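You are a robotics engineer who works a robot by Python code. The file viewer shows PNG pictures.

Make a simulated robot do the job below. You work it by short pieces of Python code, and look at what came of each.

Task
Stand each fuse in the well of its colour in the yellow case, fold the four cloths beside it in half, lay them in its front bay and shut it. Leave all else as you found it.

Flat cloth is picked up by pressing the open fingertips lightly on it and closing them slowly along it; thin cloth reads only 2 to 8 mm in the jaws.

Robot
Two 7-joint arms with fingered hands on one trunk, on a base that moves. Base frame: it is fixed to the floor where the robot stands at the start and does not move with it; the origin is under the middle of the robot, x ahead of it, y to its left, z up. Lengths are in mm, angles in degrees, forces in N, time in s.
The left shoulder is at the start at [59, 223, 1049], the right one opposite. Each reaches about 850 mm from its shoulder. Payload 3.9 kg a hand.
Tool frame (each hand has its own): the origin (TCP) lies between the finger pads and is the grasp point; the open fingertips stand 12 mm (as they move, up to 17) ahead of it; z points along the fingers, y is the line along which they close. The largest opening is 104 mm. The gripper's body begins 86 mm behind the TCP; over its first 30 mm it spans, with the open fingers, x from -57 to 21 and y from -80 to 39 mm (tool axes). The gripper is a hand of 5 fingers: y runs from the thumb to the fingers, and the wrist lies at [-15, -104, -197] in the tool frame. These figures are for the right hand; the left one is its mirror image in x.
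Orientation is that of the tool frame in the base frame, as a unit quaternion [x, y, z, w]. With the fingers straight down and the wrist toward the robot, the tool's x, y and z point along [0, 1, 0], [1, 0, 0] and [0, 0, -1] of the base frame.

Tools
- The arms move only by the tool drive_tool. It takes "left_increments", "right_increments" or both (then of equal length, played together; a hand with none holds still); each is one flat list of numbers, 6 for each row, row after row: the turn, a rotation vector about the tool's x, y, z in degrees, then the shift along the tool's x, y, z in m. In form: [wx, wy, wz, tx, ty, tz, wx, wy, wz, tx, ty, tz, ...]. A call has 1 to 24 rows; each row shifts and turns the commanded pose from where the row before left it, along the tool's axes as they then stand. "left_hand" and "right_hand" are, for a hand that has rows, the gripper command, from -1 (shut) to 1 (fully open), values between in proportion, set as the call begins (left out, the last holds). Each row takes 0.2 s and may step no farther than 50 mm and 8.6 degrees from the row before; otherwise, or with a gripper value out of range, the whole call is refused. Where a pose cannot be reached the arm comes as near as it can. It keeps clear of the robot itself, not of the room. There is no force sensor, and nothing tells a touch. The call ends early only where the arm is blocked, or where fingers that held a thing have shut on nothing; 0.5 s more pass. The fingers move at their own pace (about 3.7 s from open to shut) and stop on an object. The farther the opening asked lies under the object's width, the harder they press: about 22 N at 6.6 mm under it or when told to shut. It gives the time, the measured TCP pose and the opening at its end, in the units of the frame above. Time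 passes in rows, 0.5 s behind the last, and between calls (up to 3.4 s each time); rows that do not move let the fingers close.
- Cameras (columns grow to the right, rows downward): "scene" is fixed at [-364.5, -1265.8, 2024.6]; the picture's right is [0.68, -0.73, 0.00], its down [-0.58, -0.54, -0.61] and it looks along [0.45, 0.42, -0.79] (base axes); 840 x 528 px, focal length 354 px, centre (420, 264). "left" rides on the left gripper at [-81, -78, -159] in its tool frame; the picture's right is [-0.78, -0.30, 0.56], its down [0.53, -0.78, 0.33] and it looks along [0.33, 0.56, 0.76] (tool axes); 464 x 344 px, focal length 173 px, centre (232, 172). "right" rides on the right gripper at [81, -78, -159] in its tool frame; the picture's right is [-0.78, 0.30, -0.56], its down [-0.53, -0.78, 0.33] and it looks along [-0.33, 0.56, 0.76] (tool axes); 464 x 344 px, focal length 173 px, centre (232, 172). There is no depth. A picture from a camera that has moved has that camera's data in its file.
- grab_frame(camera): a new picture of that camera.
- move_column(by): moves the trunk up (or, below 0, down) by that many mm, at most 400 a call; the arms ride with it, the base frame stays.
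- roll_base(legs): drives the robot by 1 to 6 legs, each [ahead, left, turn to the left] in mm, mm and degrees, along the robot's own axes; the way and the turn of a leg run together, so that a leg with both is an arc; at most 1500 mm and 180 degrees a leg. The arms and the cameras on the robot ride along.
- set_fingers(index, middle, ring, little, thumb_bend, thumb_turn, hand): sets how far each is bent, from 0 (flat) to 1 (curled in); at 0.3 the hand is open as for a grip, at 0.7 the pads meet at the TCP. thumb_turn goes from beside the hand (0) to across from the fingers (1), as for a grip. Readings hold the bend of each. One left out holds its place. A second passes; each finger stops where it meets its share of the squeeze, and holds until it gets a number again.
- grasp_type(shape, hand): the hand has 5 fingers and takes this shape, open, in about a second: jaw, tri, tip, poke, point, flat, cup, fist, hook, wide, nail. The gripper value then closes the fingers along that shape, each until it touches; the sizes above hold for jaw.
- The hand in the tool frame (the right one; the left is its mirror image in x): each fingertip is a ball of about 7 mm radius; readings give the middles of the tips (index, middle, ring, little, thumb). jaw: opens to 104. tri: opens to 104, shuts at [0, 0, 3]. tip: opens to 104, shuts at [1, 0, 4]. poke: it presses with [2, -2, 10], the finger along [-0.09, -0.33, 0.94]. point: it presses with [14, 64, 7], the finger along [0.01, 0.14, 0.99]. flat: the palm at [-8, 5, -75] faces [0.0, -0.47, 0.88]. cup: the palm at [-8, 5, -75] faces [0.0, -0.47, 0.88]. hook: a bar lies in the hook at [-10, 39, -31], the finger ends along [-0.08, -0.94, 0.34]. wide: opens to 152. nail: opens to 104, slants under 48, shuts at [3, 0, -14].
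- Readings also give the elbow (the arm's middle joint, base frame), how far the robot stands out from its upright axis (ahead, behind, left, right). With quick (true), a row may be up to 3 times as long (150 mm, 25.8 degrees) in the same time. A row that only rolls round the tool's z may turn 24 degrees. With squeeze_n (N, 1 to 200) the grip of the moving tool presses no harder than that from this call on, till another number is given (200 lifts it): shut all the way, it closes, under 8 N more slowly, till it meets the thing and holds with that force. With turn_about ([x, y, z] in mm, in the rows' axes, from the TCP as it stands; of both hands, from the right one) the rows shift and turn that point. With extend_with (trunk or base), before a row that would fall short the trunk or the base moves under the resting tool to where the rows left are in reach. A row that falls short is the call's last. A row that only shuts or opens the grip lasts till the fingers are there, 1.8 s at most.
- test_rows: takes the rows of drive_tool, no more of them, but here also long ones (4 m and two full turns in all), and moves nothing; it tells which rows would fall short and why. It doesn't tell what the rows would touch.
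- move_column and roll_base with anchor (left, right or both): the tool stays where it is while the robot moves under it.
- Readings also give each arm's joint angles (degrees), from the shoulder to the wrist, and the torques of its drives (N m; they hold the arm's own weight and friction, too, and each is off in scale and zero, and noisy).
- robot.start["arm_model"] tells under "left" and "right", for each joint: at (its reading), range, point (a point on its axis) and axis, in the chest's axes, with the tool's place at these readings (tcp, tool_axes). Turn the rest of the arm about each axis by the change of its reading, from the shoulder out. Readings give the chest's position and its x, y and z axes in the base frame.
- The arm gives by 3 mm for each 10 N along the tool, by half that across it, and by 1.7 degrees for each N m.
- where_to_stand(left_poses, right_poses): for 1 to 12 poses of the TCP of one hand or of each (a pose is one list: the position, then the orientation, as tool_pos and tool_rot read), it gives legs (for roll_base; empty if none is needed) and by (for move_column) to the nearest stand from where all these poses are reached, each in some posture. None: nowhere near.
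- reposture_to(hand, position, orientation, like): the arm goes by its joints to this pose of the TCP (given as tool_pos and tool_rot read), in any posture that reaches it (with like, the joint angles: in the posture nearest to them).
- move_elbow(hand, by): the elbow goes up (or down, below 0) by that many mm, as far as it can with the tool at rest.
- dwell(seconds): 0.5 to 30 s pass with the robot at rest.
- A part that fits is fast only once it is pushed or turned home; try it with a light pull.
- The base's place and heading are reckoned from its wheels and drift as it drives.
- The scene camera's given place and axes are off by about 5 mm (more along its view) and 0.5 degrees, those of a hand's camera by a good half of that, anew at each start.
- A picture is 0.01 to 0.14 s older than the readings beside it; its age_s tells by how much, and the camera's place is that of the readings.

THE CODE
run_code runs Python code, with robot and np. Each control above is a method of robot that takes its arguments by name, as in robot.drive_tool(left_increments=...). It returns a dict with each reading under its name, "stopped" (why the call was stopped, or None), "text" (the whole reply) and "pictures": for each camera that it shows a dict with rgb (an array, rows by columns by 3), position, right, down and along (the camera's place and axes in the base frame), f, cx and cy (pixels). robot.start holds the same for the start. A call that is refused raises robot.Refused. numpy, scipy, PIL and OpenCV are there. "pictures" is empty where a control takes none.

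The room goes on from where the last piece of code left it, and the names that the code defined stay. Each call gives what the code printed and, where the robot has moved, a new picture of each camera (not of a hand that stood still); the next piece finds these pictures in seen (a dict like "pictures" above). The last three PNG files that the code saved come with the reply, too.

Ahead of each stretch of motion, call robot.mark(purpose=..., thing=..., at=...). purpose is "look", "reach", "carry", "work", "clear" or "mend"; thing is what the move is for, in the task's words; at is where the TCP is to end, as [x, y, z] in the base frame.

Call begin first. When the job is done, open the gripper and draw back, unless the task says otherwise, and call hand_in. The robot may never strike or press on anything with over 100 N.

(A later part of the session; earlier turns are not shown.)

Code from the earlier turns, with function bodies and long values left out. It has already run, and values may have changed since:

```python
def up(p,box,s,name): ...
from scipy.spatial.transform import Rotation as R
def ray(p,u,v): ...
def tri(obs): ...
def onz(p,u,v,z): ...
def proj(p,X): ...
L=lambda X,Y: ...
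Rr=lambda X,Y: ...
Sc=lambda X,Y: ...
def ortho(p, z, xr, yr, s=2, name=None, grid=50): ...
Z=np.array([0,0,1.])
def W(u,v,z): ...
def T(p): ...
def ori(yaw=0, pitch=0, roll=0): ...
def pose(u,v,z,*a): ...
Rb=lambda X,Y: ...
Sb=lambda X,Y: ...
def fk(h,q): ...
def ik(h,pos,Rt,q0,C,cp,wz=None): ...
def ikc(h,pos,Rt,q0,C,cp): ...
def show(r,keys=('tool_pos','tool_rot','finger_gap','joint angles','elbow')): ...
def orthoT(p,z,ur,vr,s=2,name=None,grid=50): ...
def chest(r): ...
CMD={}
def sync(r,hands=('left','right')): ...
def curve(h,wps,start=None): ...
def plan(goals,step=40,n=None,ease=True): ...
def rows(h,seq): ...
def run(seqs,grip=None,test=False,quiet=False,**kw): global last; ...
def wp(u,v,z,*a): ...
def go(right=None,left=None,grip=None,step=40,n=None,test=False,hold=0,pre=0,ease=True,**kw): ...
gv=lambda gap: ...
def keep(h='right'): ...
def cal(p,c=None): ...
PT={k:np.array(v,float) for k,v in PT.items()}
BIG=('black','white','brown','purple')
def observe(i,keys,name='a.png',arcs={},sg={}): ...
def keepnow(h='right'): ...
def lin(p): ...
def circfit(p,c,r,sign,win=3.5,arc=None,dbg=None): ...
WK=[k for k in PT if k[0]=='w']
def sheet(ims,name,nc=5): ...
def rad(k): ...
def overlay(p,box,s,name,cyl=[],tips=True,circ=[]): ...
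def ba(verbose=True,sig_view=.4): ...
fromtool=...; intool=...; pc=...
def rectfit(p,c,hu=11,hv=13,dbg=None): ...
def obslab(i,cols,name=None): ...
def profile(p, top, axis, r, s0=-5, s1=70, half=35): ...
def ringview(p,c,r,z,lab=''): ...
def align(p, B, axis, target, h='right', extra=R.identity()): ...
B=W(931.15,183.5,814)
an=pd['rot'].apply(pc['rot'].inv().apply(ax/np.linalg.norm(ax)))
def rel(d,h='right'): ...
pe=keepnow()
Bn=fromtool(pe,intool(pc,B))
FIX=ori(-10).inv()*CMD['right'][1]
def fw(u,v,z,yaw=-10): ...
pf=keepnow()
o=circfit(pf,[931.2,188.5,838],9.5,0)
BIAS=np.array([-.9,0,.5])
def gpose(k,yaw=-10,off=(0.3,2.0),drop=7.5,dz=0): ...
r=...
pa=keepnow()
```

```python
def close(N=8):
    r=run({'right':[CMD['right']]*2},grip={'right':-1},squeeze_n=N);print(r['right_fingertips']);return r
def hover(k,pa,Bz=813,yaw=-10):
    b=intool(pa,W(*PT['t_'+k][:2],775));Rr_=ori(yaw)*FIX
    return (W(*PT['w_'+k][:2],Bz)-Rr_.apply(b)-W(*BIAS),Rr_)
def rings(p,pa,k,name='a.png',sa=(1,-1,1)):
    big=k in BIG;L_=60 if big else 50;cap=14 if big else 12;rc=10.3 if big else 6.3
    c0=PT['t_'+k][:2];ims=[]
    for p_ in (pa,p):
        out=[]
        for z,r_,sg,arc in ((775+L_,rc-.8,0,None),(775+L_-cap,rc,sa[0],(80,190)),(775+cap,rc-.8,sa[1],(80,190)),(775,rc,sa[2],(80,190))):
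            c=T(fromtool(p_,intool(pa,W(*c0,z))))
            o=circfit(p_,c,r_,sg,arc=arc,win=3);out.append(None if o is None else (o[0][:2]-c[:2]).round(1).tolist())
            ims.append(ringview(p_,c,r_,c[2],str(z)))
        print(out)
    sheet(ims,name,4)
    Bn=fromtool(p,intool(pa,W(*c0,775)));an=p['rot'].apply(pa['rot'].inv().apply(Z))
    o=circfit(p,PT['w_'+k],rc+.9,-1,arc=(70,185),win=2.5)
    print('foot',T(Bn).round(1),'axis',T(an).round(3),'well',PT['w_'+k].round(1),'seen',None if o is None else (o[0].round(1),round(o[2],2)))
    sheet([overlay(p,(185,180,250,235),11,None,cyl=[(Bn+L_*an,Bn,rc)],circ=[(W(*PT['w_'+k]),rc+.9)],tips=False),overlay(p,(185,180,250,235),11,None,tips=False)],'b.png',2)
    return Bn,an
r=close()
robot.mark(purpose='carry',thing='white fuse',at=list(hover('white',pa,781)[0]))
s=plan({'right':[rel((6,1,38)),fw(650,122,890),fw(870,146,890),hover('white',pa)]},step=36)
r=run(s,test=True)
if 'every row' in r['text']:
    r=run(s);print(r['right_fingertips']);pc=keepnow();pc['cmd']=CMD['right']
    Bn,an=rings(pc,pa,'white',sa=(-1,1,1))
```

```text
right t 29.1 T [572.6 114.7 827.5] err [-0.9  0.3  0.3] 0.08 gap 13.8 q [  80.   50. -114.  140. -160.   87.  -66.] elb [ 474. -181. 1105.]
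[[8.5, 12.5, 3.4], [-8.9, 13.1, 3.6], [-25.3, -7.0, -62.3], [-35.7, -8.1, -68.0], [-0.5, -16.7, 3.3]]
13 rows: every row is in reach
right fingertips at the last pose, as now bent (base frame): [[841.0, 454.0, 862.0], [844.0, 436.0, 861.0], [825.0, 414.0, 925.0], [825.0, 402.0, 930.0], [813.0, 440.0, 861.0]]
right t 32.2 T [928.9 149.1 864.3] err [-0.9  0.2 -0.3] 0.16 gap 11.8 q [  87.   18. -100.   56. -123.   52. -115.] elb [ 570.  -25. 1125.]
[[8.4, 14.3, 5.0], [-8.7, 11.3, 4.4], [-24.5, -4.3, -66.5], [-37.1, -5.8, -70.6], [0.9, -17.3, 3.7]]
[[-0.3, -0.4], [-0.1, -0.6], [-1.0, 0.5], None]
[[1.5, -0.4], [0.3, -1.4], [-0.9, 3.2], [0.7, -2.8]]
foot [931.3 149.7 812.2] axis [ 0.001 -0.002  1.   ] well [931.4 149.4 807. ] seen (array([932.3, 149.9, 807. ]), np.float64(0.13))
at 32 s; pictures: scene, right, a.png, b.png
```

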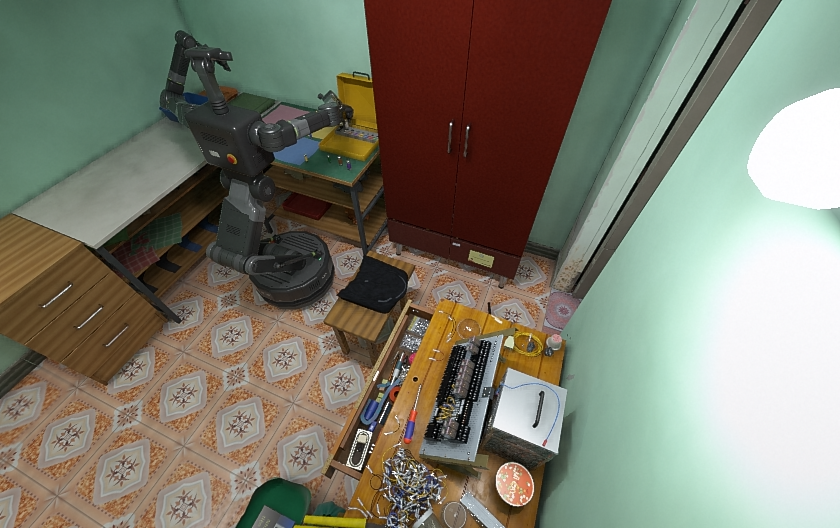

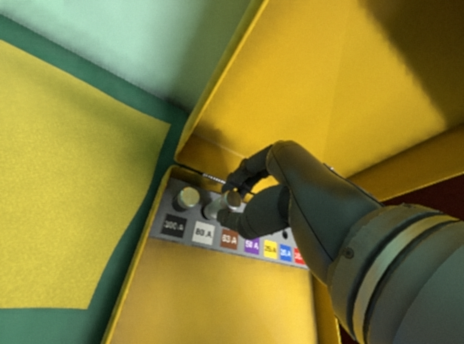

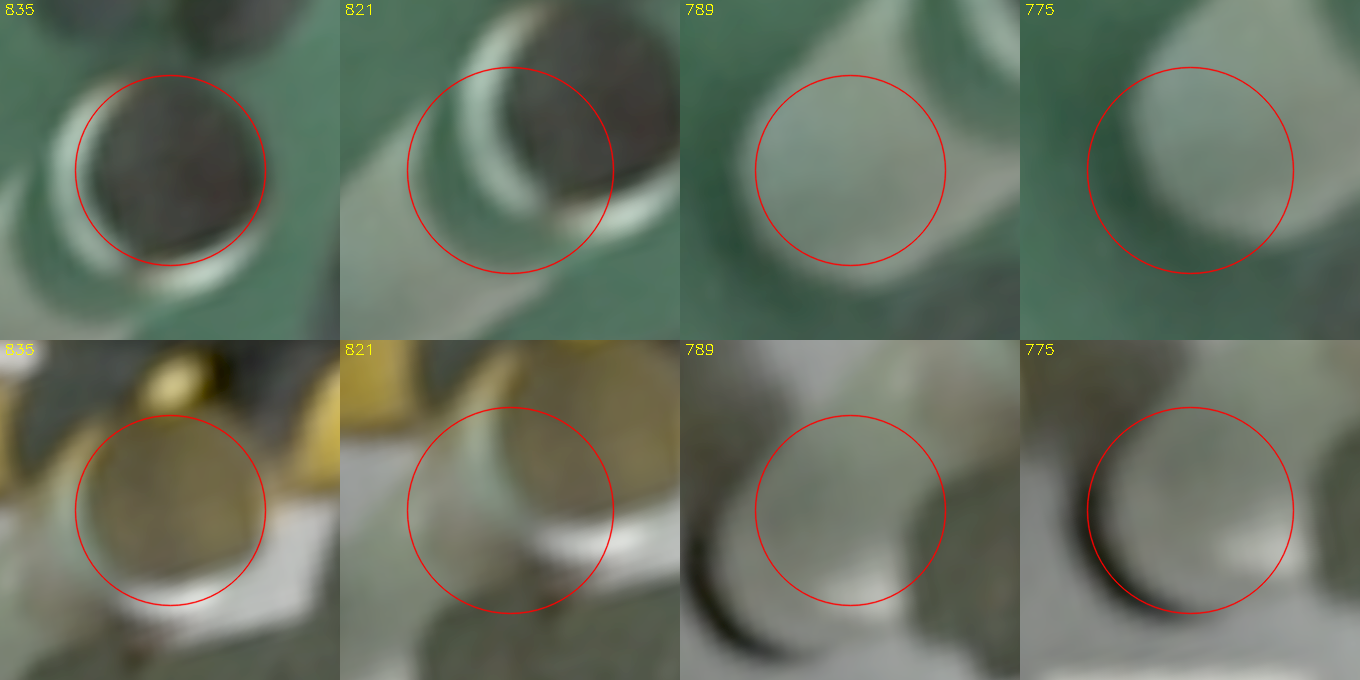

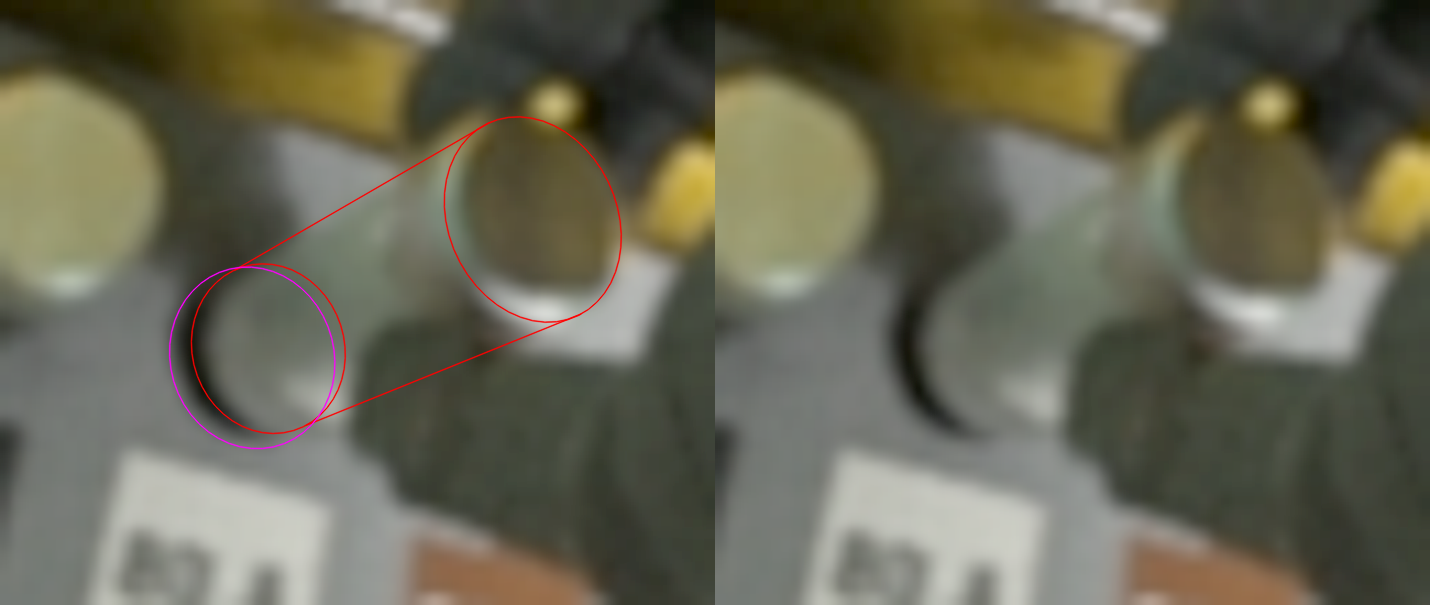

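```python
def insert(p,B,ax,well,zb=781):
    g1=align(p,B,ax,W(*well,809.5));g2=align(p,B,ax,W(*well,zb))
    seq=plan({'right':[g1]},n=2)['right']+[g1]
    for f in (.12,.3,.55,.82,1): seq.append((g1[0]+(g2[0]-g1[0])*f,g2[1]))
    r=run({'right':seq});print(r['right_fingertips'])
    pe=keepnow();Bn=fromtool(pe,intool(p,B));an=pe['rot'].apply(p['rot'].inv().apply(ax/np.linalg.norm(ax)));print(T(Bn).round(1))
    return pe,Bn,an
def chk(pe,Bn,an,k):
    big=k in BIG;L_=60 if big else 50;rc=10.3 if big else 6.3
    sheet([overlay(pe,(185,180,250,235),11,None,cyl=[(Bn+L_*an,Bn,rc)],circ=[(W(*PT['w_'+k]),rc+.9)],tips=False),overlay(pe,(185,180,250,235),11,None,tips=False)],'a.png',2)
pe,Bn,an=insert(pc,W(931.3,147.5,812.2),W(.03,.03,1),(931.8,149.7))
chk(pe,Bn,an,'white')
```

```text
right t 34.3 T [928.5 150.1 834.9] err [-0.2  0.6  1.6] 0.2 gap 10.0 q [  84.   18. -100.   56. -126.   48. -111.] elb [ 567.  -27. 1107.]
[[9.1, 13.5, 5.9], [-9.0, 12.9, 3.6], [-24.5, -4.3, -66.5], [-37.1, -5.8, -70.6], [-0.6, -16.8, 4.0]]
[932.4 150.  782.9]
at 34 s; pictures: scene, right, a.png
```

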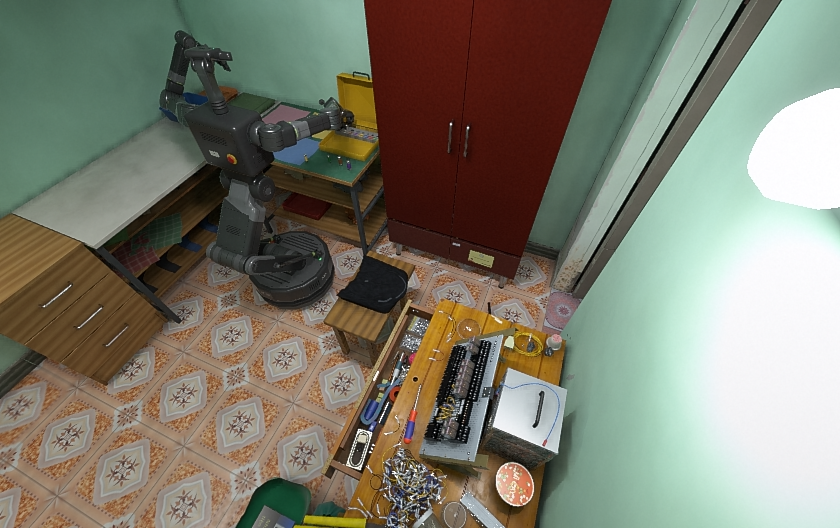

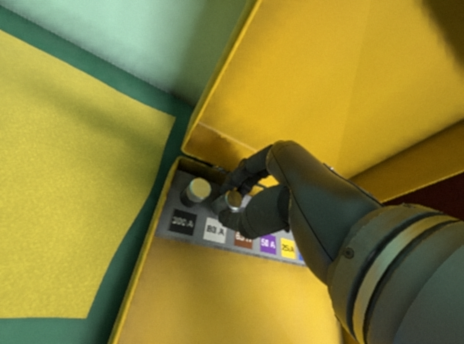

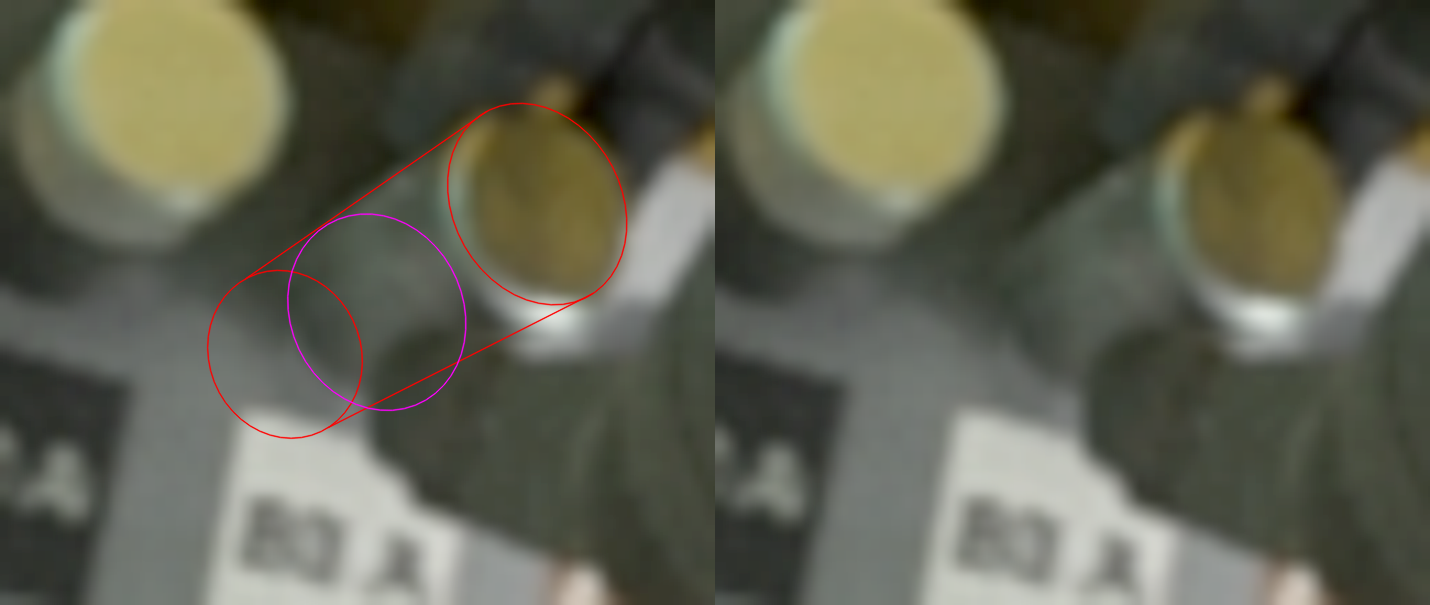

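```python
def release(k,gap=38):
    robot.mark(purpose='clear',thing=k+' fuse',at=list(rel((-3,0,33))[0]))
    return run({'right':[CMD['right']]},grip={'right':gv(gap)})
def topfit(pa,k,name='a.png'):
    big=k in BIG;L_=60 if big else 50;rc=10.3 if big else 6.3;d=[]
    c=np.array([*PT['t_'+k][:2],775+L_]);o=circfit(pa,c,rc-.8,-1,dbg=d);print(k,'top',o)
    c2=o[0]+[.1,.4,0]
    im=overlay(pa,(185,165,265,245),8,None,cyl=[(W(*c2),W(*c2)-L_*Z,rc)])
    sheet([im,overlay(pa,(185,165,265,245),8,None,tips=False)],name,2)
    print('in tool',intool(pa,W(*c2[:2],pa['tcp'][2]-3.5)).round(1));return c2
r=release('white')
PT['t_brown']=np.array([633.5,18,835.])
robot.mark(purpose='reach',thing='brown fuse',at=list(gpose('brown')[0]))
r=run(plan({'right':[rel((-3,0,33)),fw(800,95,888),fw(665,28,878),gpose('brown',dz=30),gpose('brown')]},step=36),grip={'right':gv(42)})
pa=keepnow();c2=topfit(pa,'brown')
up(pa,(60,0,400,300),3,'b.png')
```

```text
right t 36.0 T [928.7 149.4 833.2] err [-0.  -0.1 -0.1] 0.27 gap 36.6 q [  84.   18. -100.   56. -126.   48. -111.] elb [ 567.  -27. 1107.]
right t 38.9 T [631.3  18.4 826.6] err [-1.1  0.3 -0.4] 0.22 gap 39.8 q [  83.   68. -111.  130. -156.   65.  -84.] elb [ 392. -240. 1131.]
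brown top (array([634.11914703,  17.88059335, 835.        ]), np.float64(9.565271331311498), np.float64(0.13666935587780316), np.float64(0.9333333333333333))
in tool [0.2 2.8 3.6]
at 39 s; pictures: scene, right, a.png, b.png
```

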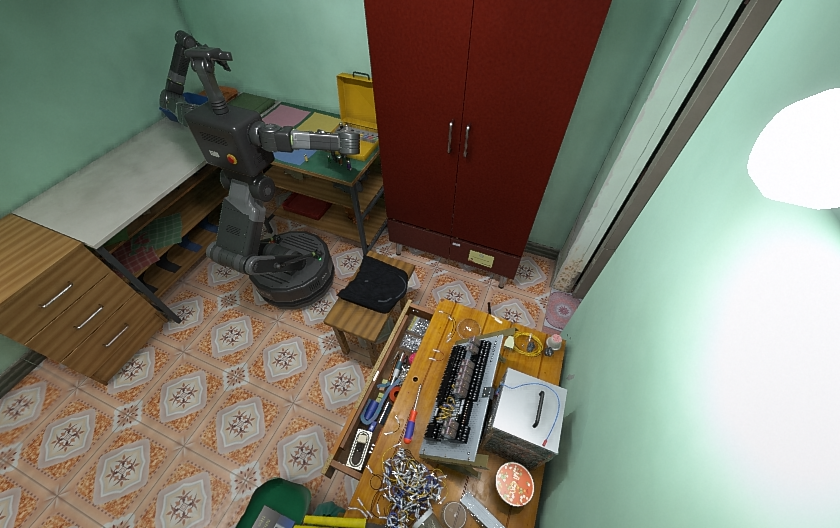

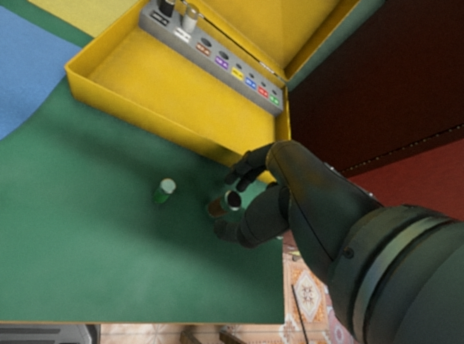

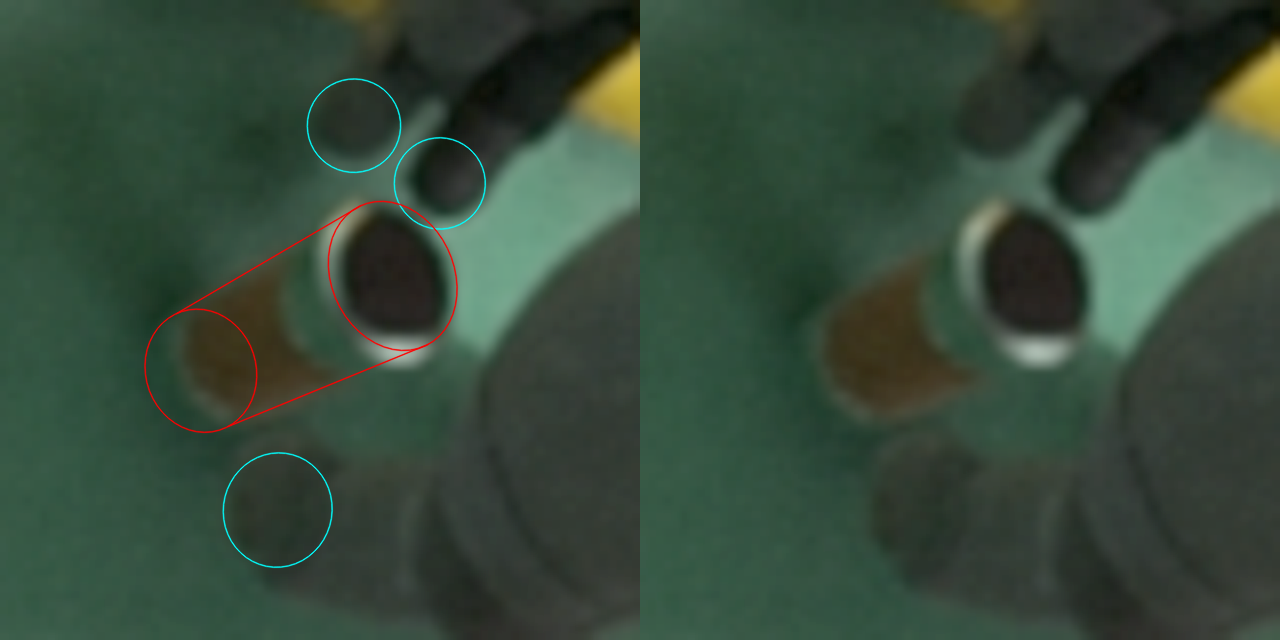

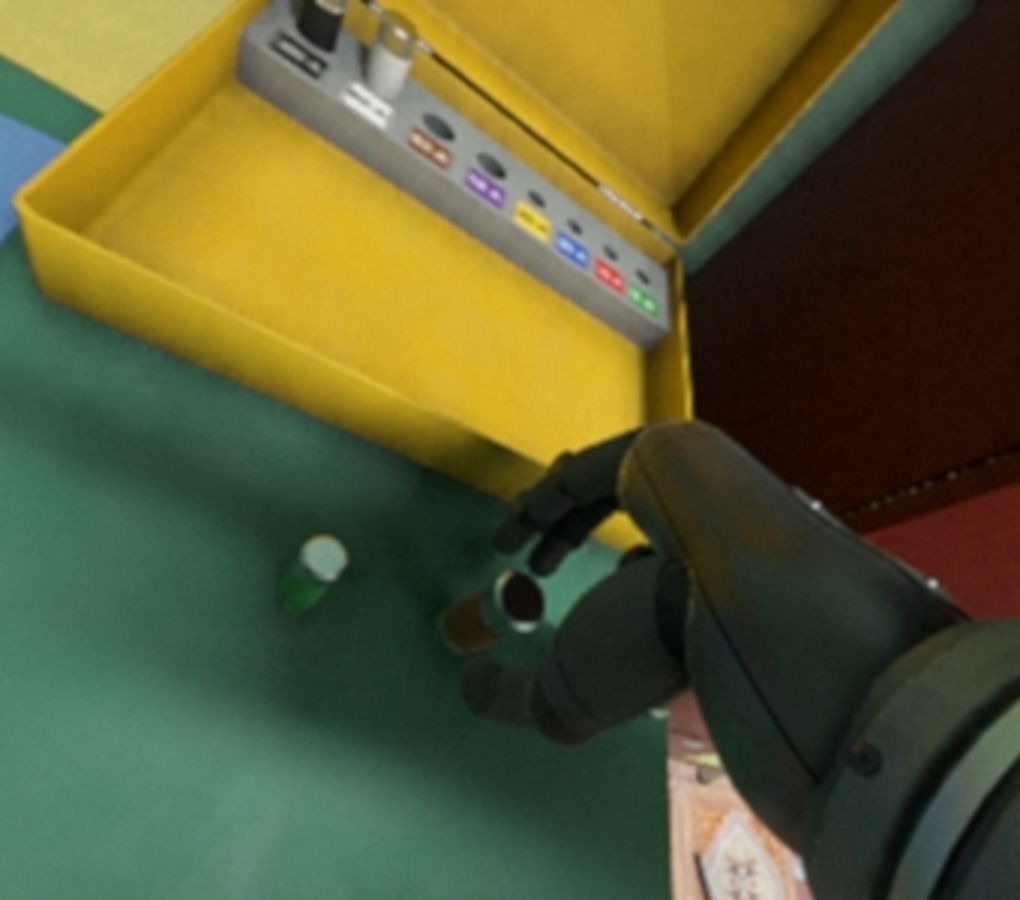

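```python
PT['t_brown']=c2
observe(-1,['t_green']+WK[2:],'c.png')
def hover(k,pa,Bz=812,yaw=-10,sh=(0,-2.2),tilt=(.03,.03)):
    b=intool(pa,W(*(PT['t_'+k][:2]+sh),775));a=pa['rot'].inv().apply(W(*tilt,1));a/=np.linalg.norm(a)
    Rr_=ori(yaw)*FIX;aw=Rr_.apply(a);Rr_=R.from_rotvec(np.cross(aw,Z))*Rr_
    return (W(*PT['w_'+k][:2],Bz)-Rr_.apply(b)-W(*BIAS)*[1,1,0],Rr_)
r=close()
robot.mark(purpose='carry',thing='brown fuse',at=list(hover('brown',pa,781)[0]))
s=plan({'right':[rel((4,1,40)),fw(700,38,888),fw(875,98,888),hover('brown',pa)]},step=36)
r=run(s,test=True)
if 'every row' in r['text']:
    r=run(s);print(r['right_fingertips']);pc=keepnow();pc['cmd']=CMD['right']
    Bn,an=rings(pc,pa,'brown',sa=(1,-1,1))
```

```text
12 t_green [627.87  86.25 826.05] r 6.11 res 0.11 1.0
12 w_brown [933.   109.87 806.98] r 11.05 res 0.15 1.0
12 w_purple [933.81  71.06 806.96] r 11.16 res 0.18 1.0
12 w_yellow [934.26  35.17 806.95] r 7.17 res 0.17 1.0
12 w_blue [934.98   2.35 806.99] r 6.88 res 0.17 1.0
12 w_red [935.41 -31.05 806.98] r 7.07 res 0.24 1.0
12 w_green [936.01 -63.42 806.98] r 7.01 res 0.27 1.0
right t 41.3 T [631.2  17.5 826.6] err [-1.2 -0.6 -0.4] 0.22 gap 12.4 q [  83.   68. -111.  130. -156.   64.  -84.] elb [ 392. -241. 1131.]
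[[8.9, 11.8, 3.2], [-7.9, 9.4, 4.7], [-25.0, -6.5, -61.9], [-35.8, -7.3, -67.6], [0.2, -19.3, 3.3]]
11 rows: every row is in reach
right fingertips at the last pose, as now bent (base frame): [[852.0, 418.0, 861.0], [852.0, 401.0, 859.0], [836.0, 375.0, 923.0], [837.0, 364.0, 928.0], [823.0, 404.0, 859.0]]
right t 44.0 T [928.8 110.8 863.6] err [-0.4 -0.2  0.1] 0.27 gap 10.7 q [  86.   24. -100.   60. -123.   48. -116.] elb [ 559.  -59. 1125.]
[[9.3, 12.9, 4.7], [-9.2, 8.8, 3.8], [-26.2, -4.5, -65.3], [-36.4, -4.7, -71.0], [-0.9, -19.0, 2.8]]
[[-0.1, -0.4], [-0.3, -0.4], [0.3, 0.3], None]
[[-1.3, 1.2], [-1.6, 0.7], [-1.9, -0.2], [-0.4, -2.5]]
foot [933.  112.3 812.1] axis [-0.026 -0.031  0.999] well [932.8 110.2 807. ] seen (array([933.2, 111. , 807. ]), np.float64(0.09))
at 44 s; pictures: scene, right, c.png, a.png, b.png
```

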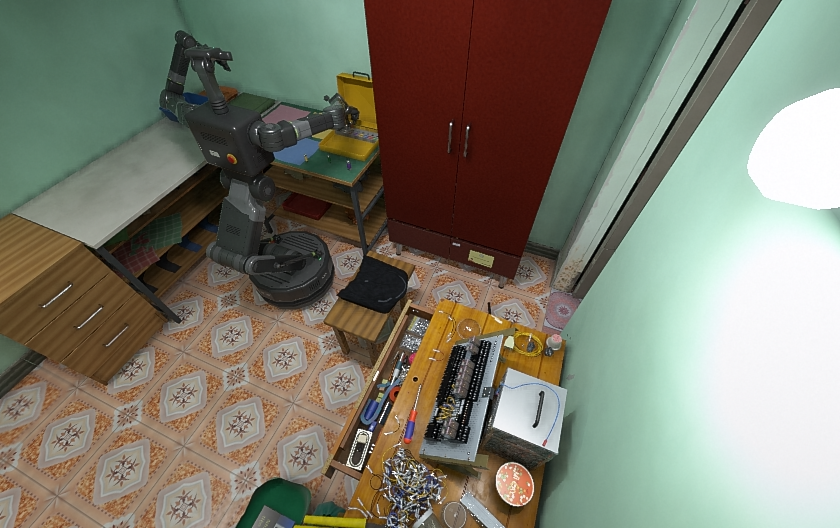

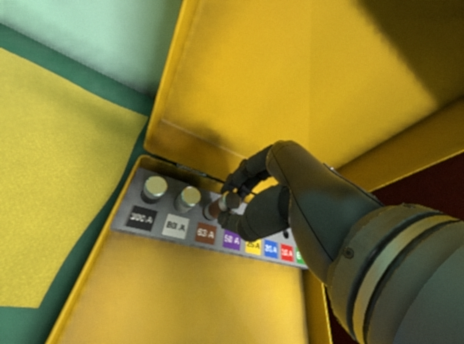

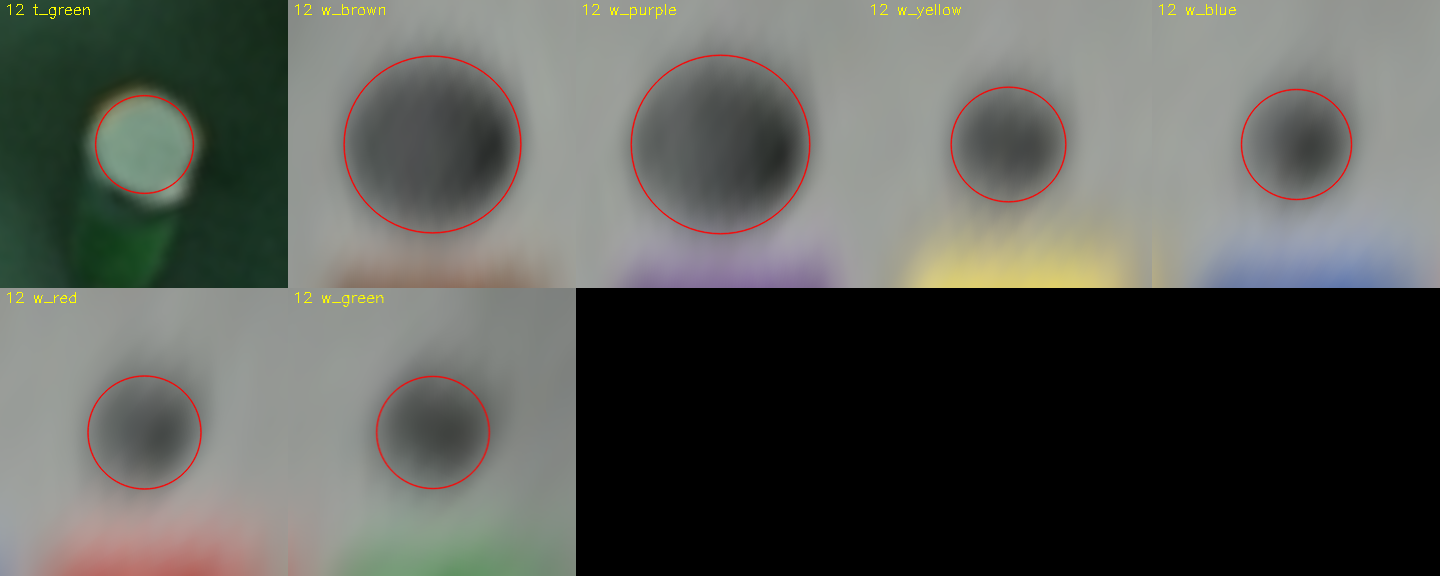

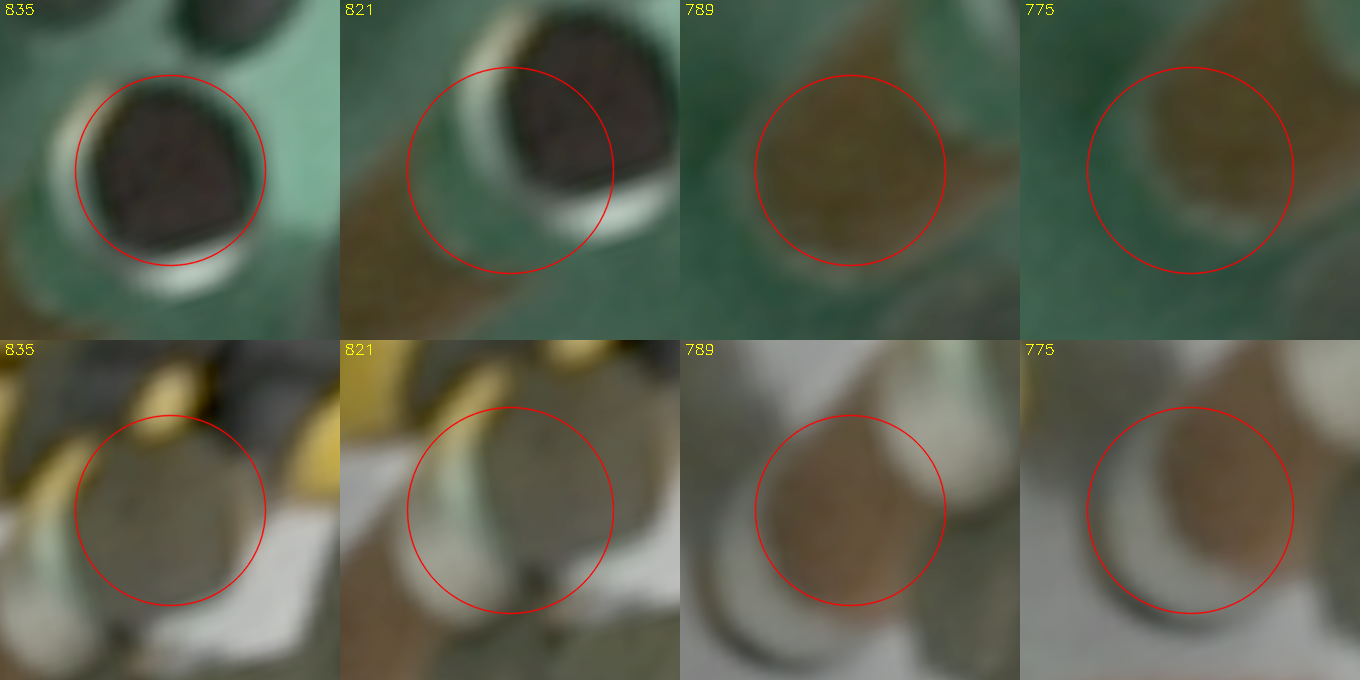

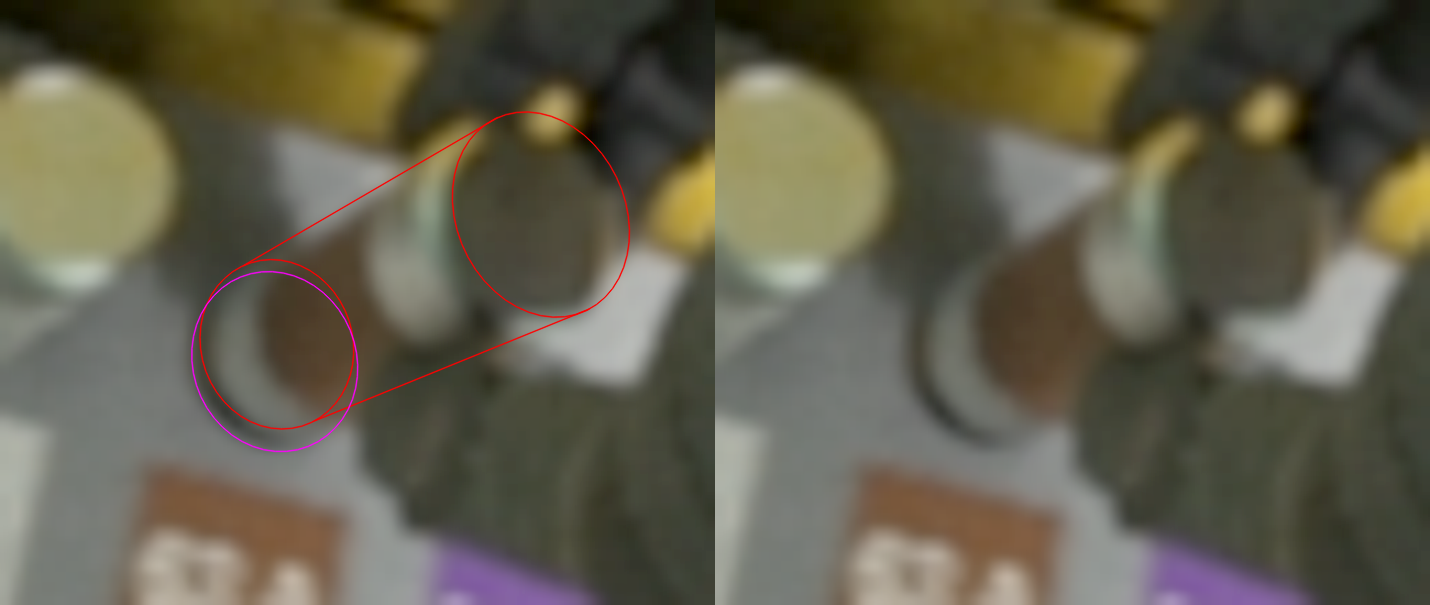

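```python
pe,Bn,an=insert(pc,W(931.6,110.7,812.1),W(-.01,.015,1),(932.8,110.5))
chk(pe,Bn,an,'brown')
```

```text
right t 46.1 T [930.9 110.8 833.6] err [-0.   0.8  1.1] 0.16 gap 10.9 q [  83.   23. -100.   55. -122.   45. -116.] elb [ 560.  -50. 1108.]
[[8.9, 11.9, 4.4], [-9.2, 8.8, 3.8], [-26.2, -4.5, -65.3], [-36.4, -4.7, -71.0], [-0.9, -19.0, 2.8]]
[933.3 111.4 782.1]
at 46 s; pictures: scene, right, a.png
```

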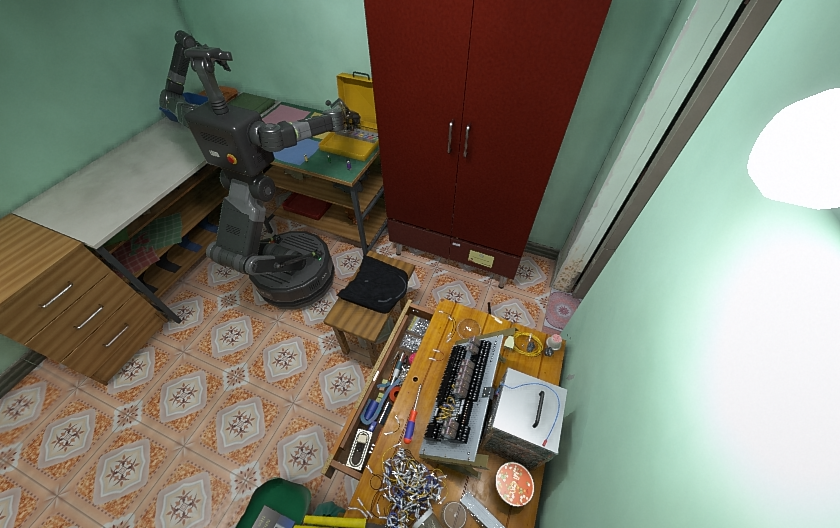

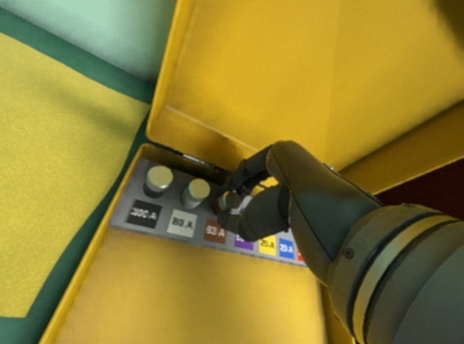

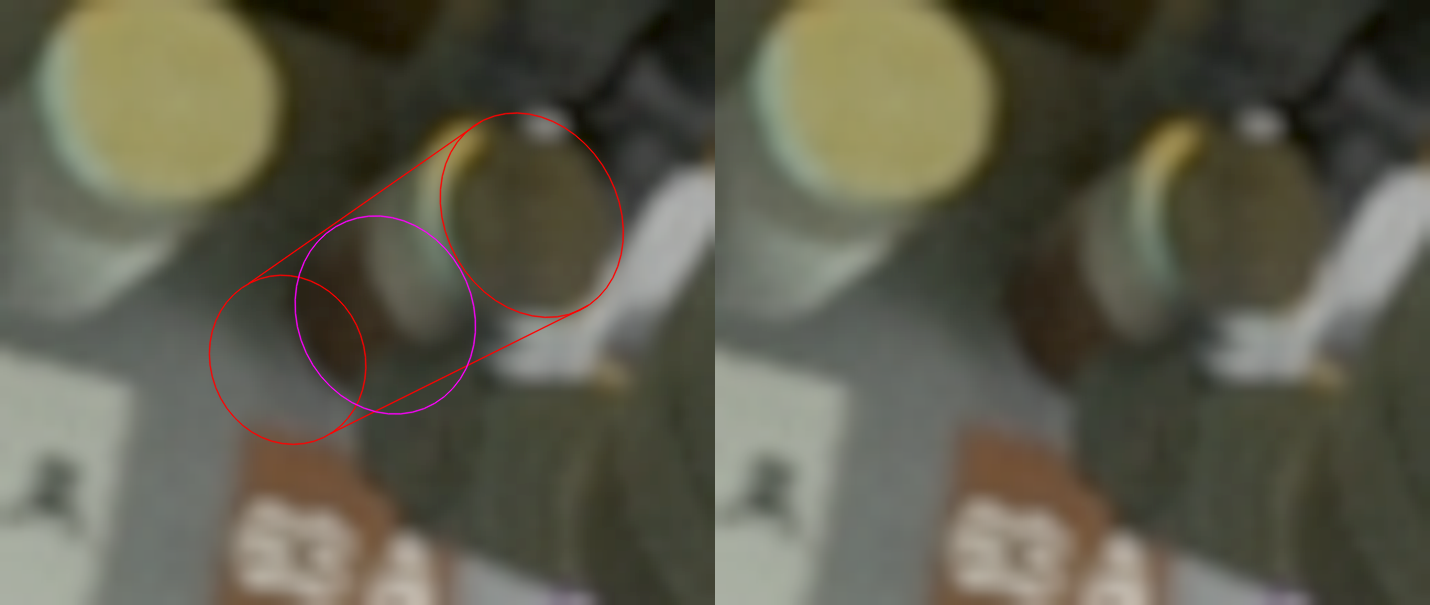

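```python
r=release('brown')
PT['t_purple']=np.array([618.9,-48,835.])
robot.mark(purpose='reach',thing='purple fuse',at=list(gpose('purple')[0]))
s=plan({'right':[rel((-3,0,33)),fw(800,45,888),fw(650,-35,878),gpose('purple',dz=30),gpose('purple')]},step=36)
r=run(s,test=True)
if 'every row' in r['text']:
    r=run(s,grip={'right':gv(42)})
    pa=keepnow();c2=topfit(pa,'purple')
```

```text
right t 47.9 T [930.6 110.2 832.4] err [-0.3  0.3 -0.1] 0.16 gap 35.9 q [  83.   23. -100.   56. -123.   45. -116.] elb [ 560.  -51. 1108.]
13 rows: every row is in reach
right fingertips at the last pose, as now bent (base frame): [[623.0, 169.0, 824.0], [626.0, 152.0, 824.0], [595.0, 127.0, 882.0], [595.0, 114.0, 888.0], [571.0, 151.0, 823.0]]
right t 51.6 T [617.3 -47.4 827.9] err [-0.5  0.6  0.9] 0.19 gap 37.8 q [  81.   81. -109.  130. -155.   54.  -94.] elb [ 323. -265. 1141.]
purple top (array([619.27836248, -48.69974115, 835.        ]), np.float64(9.677074320388847), np.float64(0.12592303378038672), np.float64(1.0))
in tool [-0.7  2.1  3.6]
at 52 s; pictures: scene, right, a.png
```

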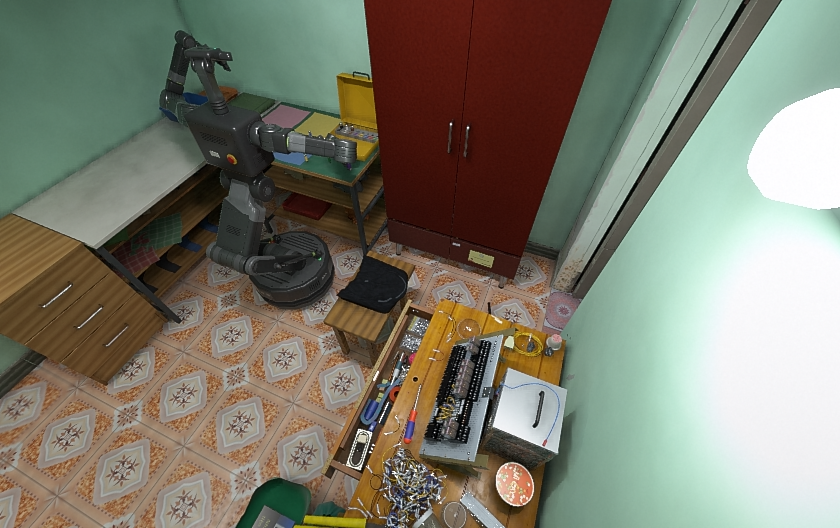

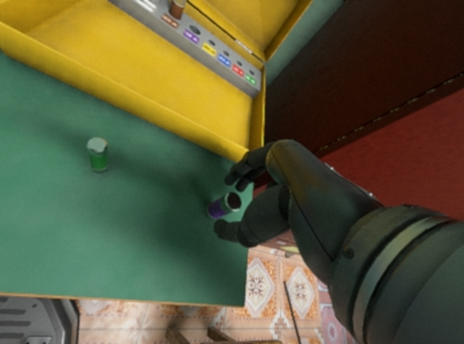

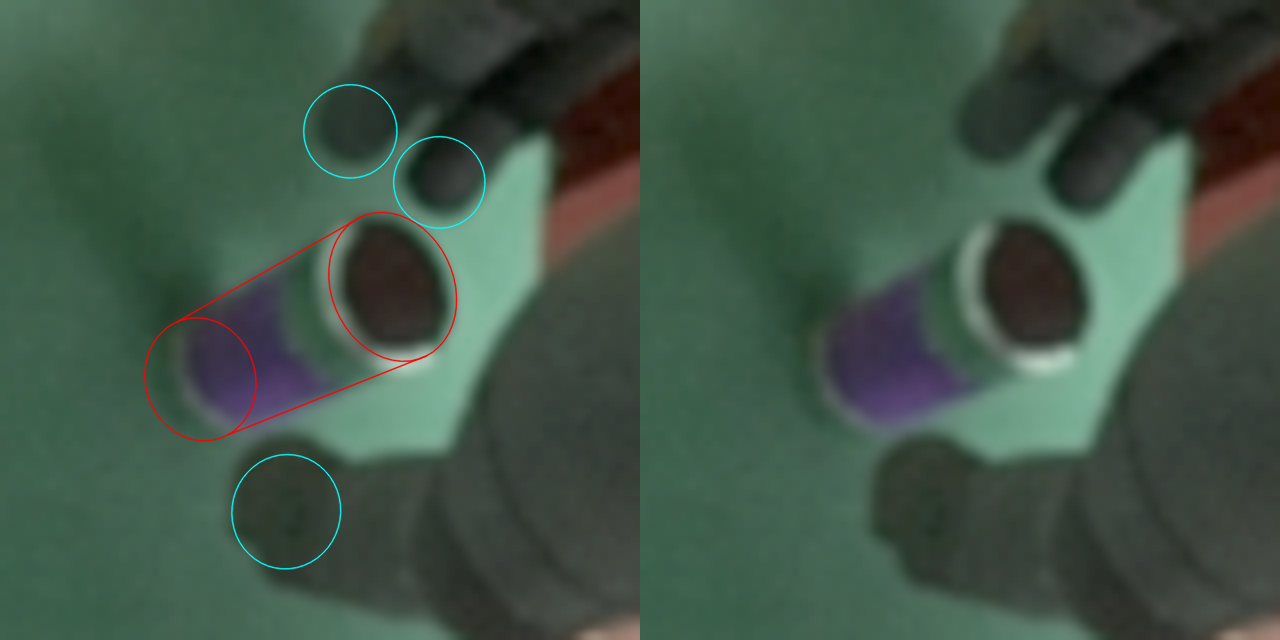

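```python
PT['t_purple']=c2
observe(-1,['t_green']+WK[3:],'c.png')
r=close()
robot.mark(purpose='carry',thing='purple fuse',at=list(hover('purple',pa,781)[0]))
s=plan({'right':[rel((4,1,40)),fw(690,-25,888),fw(875,55,888),hover('purple',pa,sh=(-.6,-2),tilt=(.025,.04))]},step=36)
r=run(s,test=True)
if 'every row' in r['text']:
    r=run(s);print(r['right_fingertips']);pc=keepnow();pc['cmd']=CMD['right']
    Bn,an=rings(pc,pa,'purple',sa=(1,-1,1))
```

```text
15 t_green [627.92  86.23 826.05] r 5.97 res 0.17 1.0
15 w_purple [934.06  71.06 806.96] r 11.36 res 0.25 1.0
15 w_yellow [934.55  35.03 806.95] r 7.12 res 0.18 1.0
15 w_blue [934.84   2.36 806.99] r 7.09 res 0.18 1.0
15 w_red [935.64 -30.74 806.98] r 6.82 res 0.25 1.0
15 w_green [936.69 -63.51 806.98] r 6.87 res 0.18 1.0
right t 54.6 T [616.8 -47.7 827.4] err [-1.   0.2  0.4] 0.18 gap 10.8 q [  80.   81. -109.  130. -155.   54.  -94.] elb [ 322. -264. 1141.]
[[10.4, 9.9, 5.5], [-8.5, 12.2, 4.3], [-25.4, -4.7, -65.4], [-37.0, -6.0, -70.0], [-0.5, -18.5, 3.3]]
12 rows: every row is in reach
right fingertips at the last pose, as now bent (base frame): [[866.0, 383.0, 862.0], [870.0, 365.0, 861.0], [853.0, 340.0, 927.0], [853.0, 327.0, 931.0], [839.0, 368.0, 861.0]]
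right t 58.3 T [931.1  72.  864.7] err [-0.4 -0.2 -0.2] 0.12 gap 9.9 q [  87.   28. -101.   60. -120.   46. -120.] elb [ 551.  -80. 1128.]
[[8.7, 10.8, 4.9], [-8.5, 12.2, 4.3], [-25.3, -4.3, -65.0], [-37.0, -6.0, -70.0], [-0.5, -18.5, 3.3]]
[[-0.1, -0.4], [-0.5, -0.2], [0.2, 0.1], [-1.7, 1.1]]
[[-0.4, -1.3], [-0.1, -1.2], [-0.7, 0.4], [-0.4, -1.4]]
foot [934.5  73.2 811.9] axis [-0.025 -0.04   0.999] well [933.3  71.4 807. ] seen (array([934.,  72., 807.]), np.float64(0.11))
at 58 s; pictures: scene, right, c.png, a.png, b.png
```

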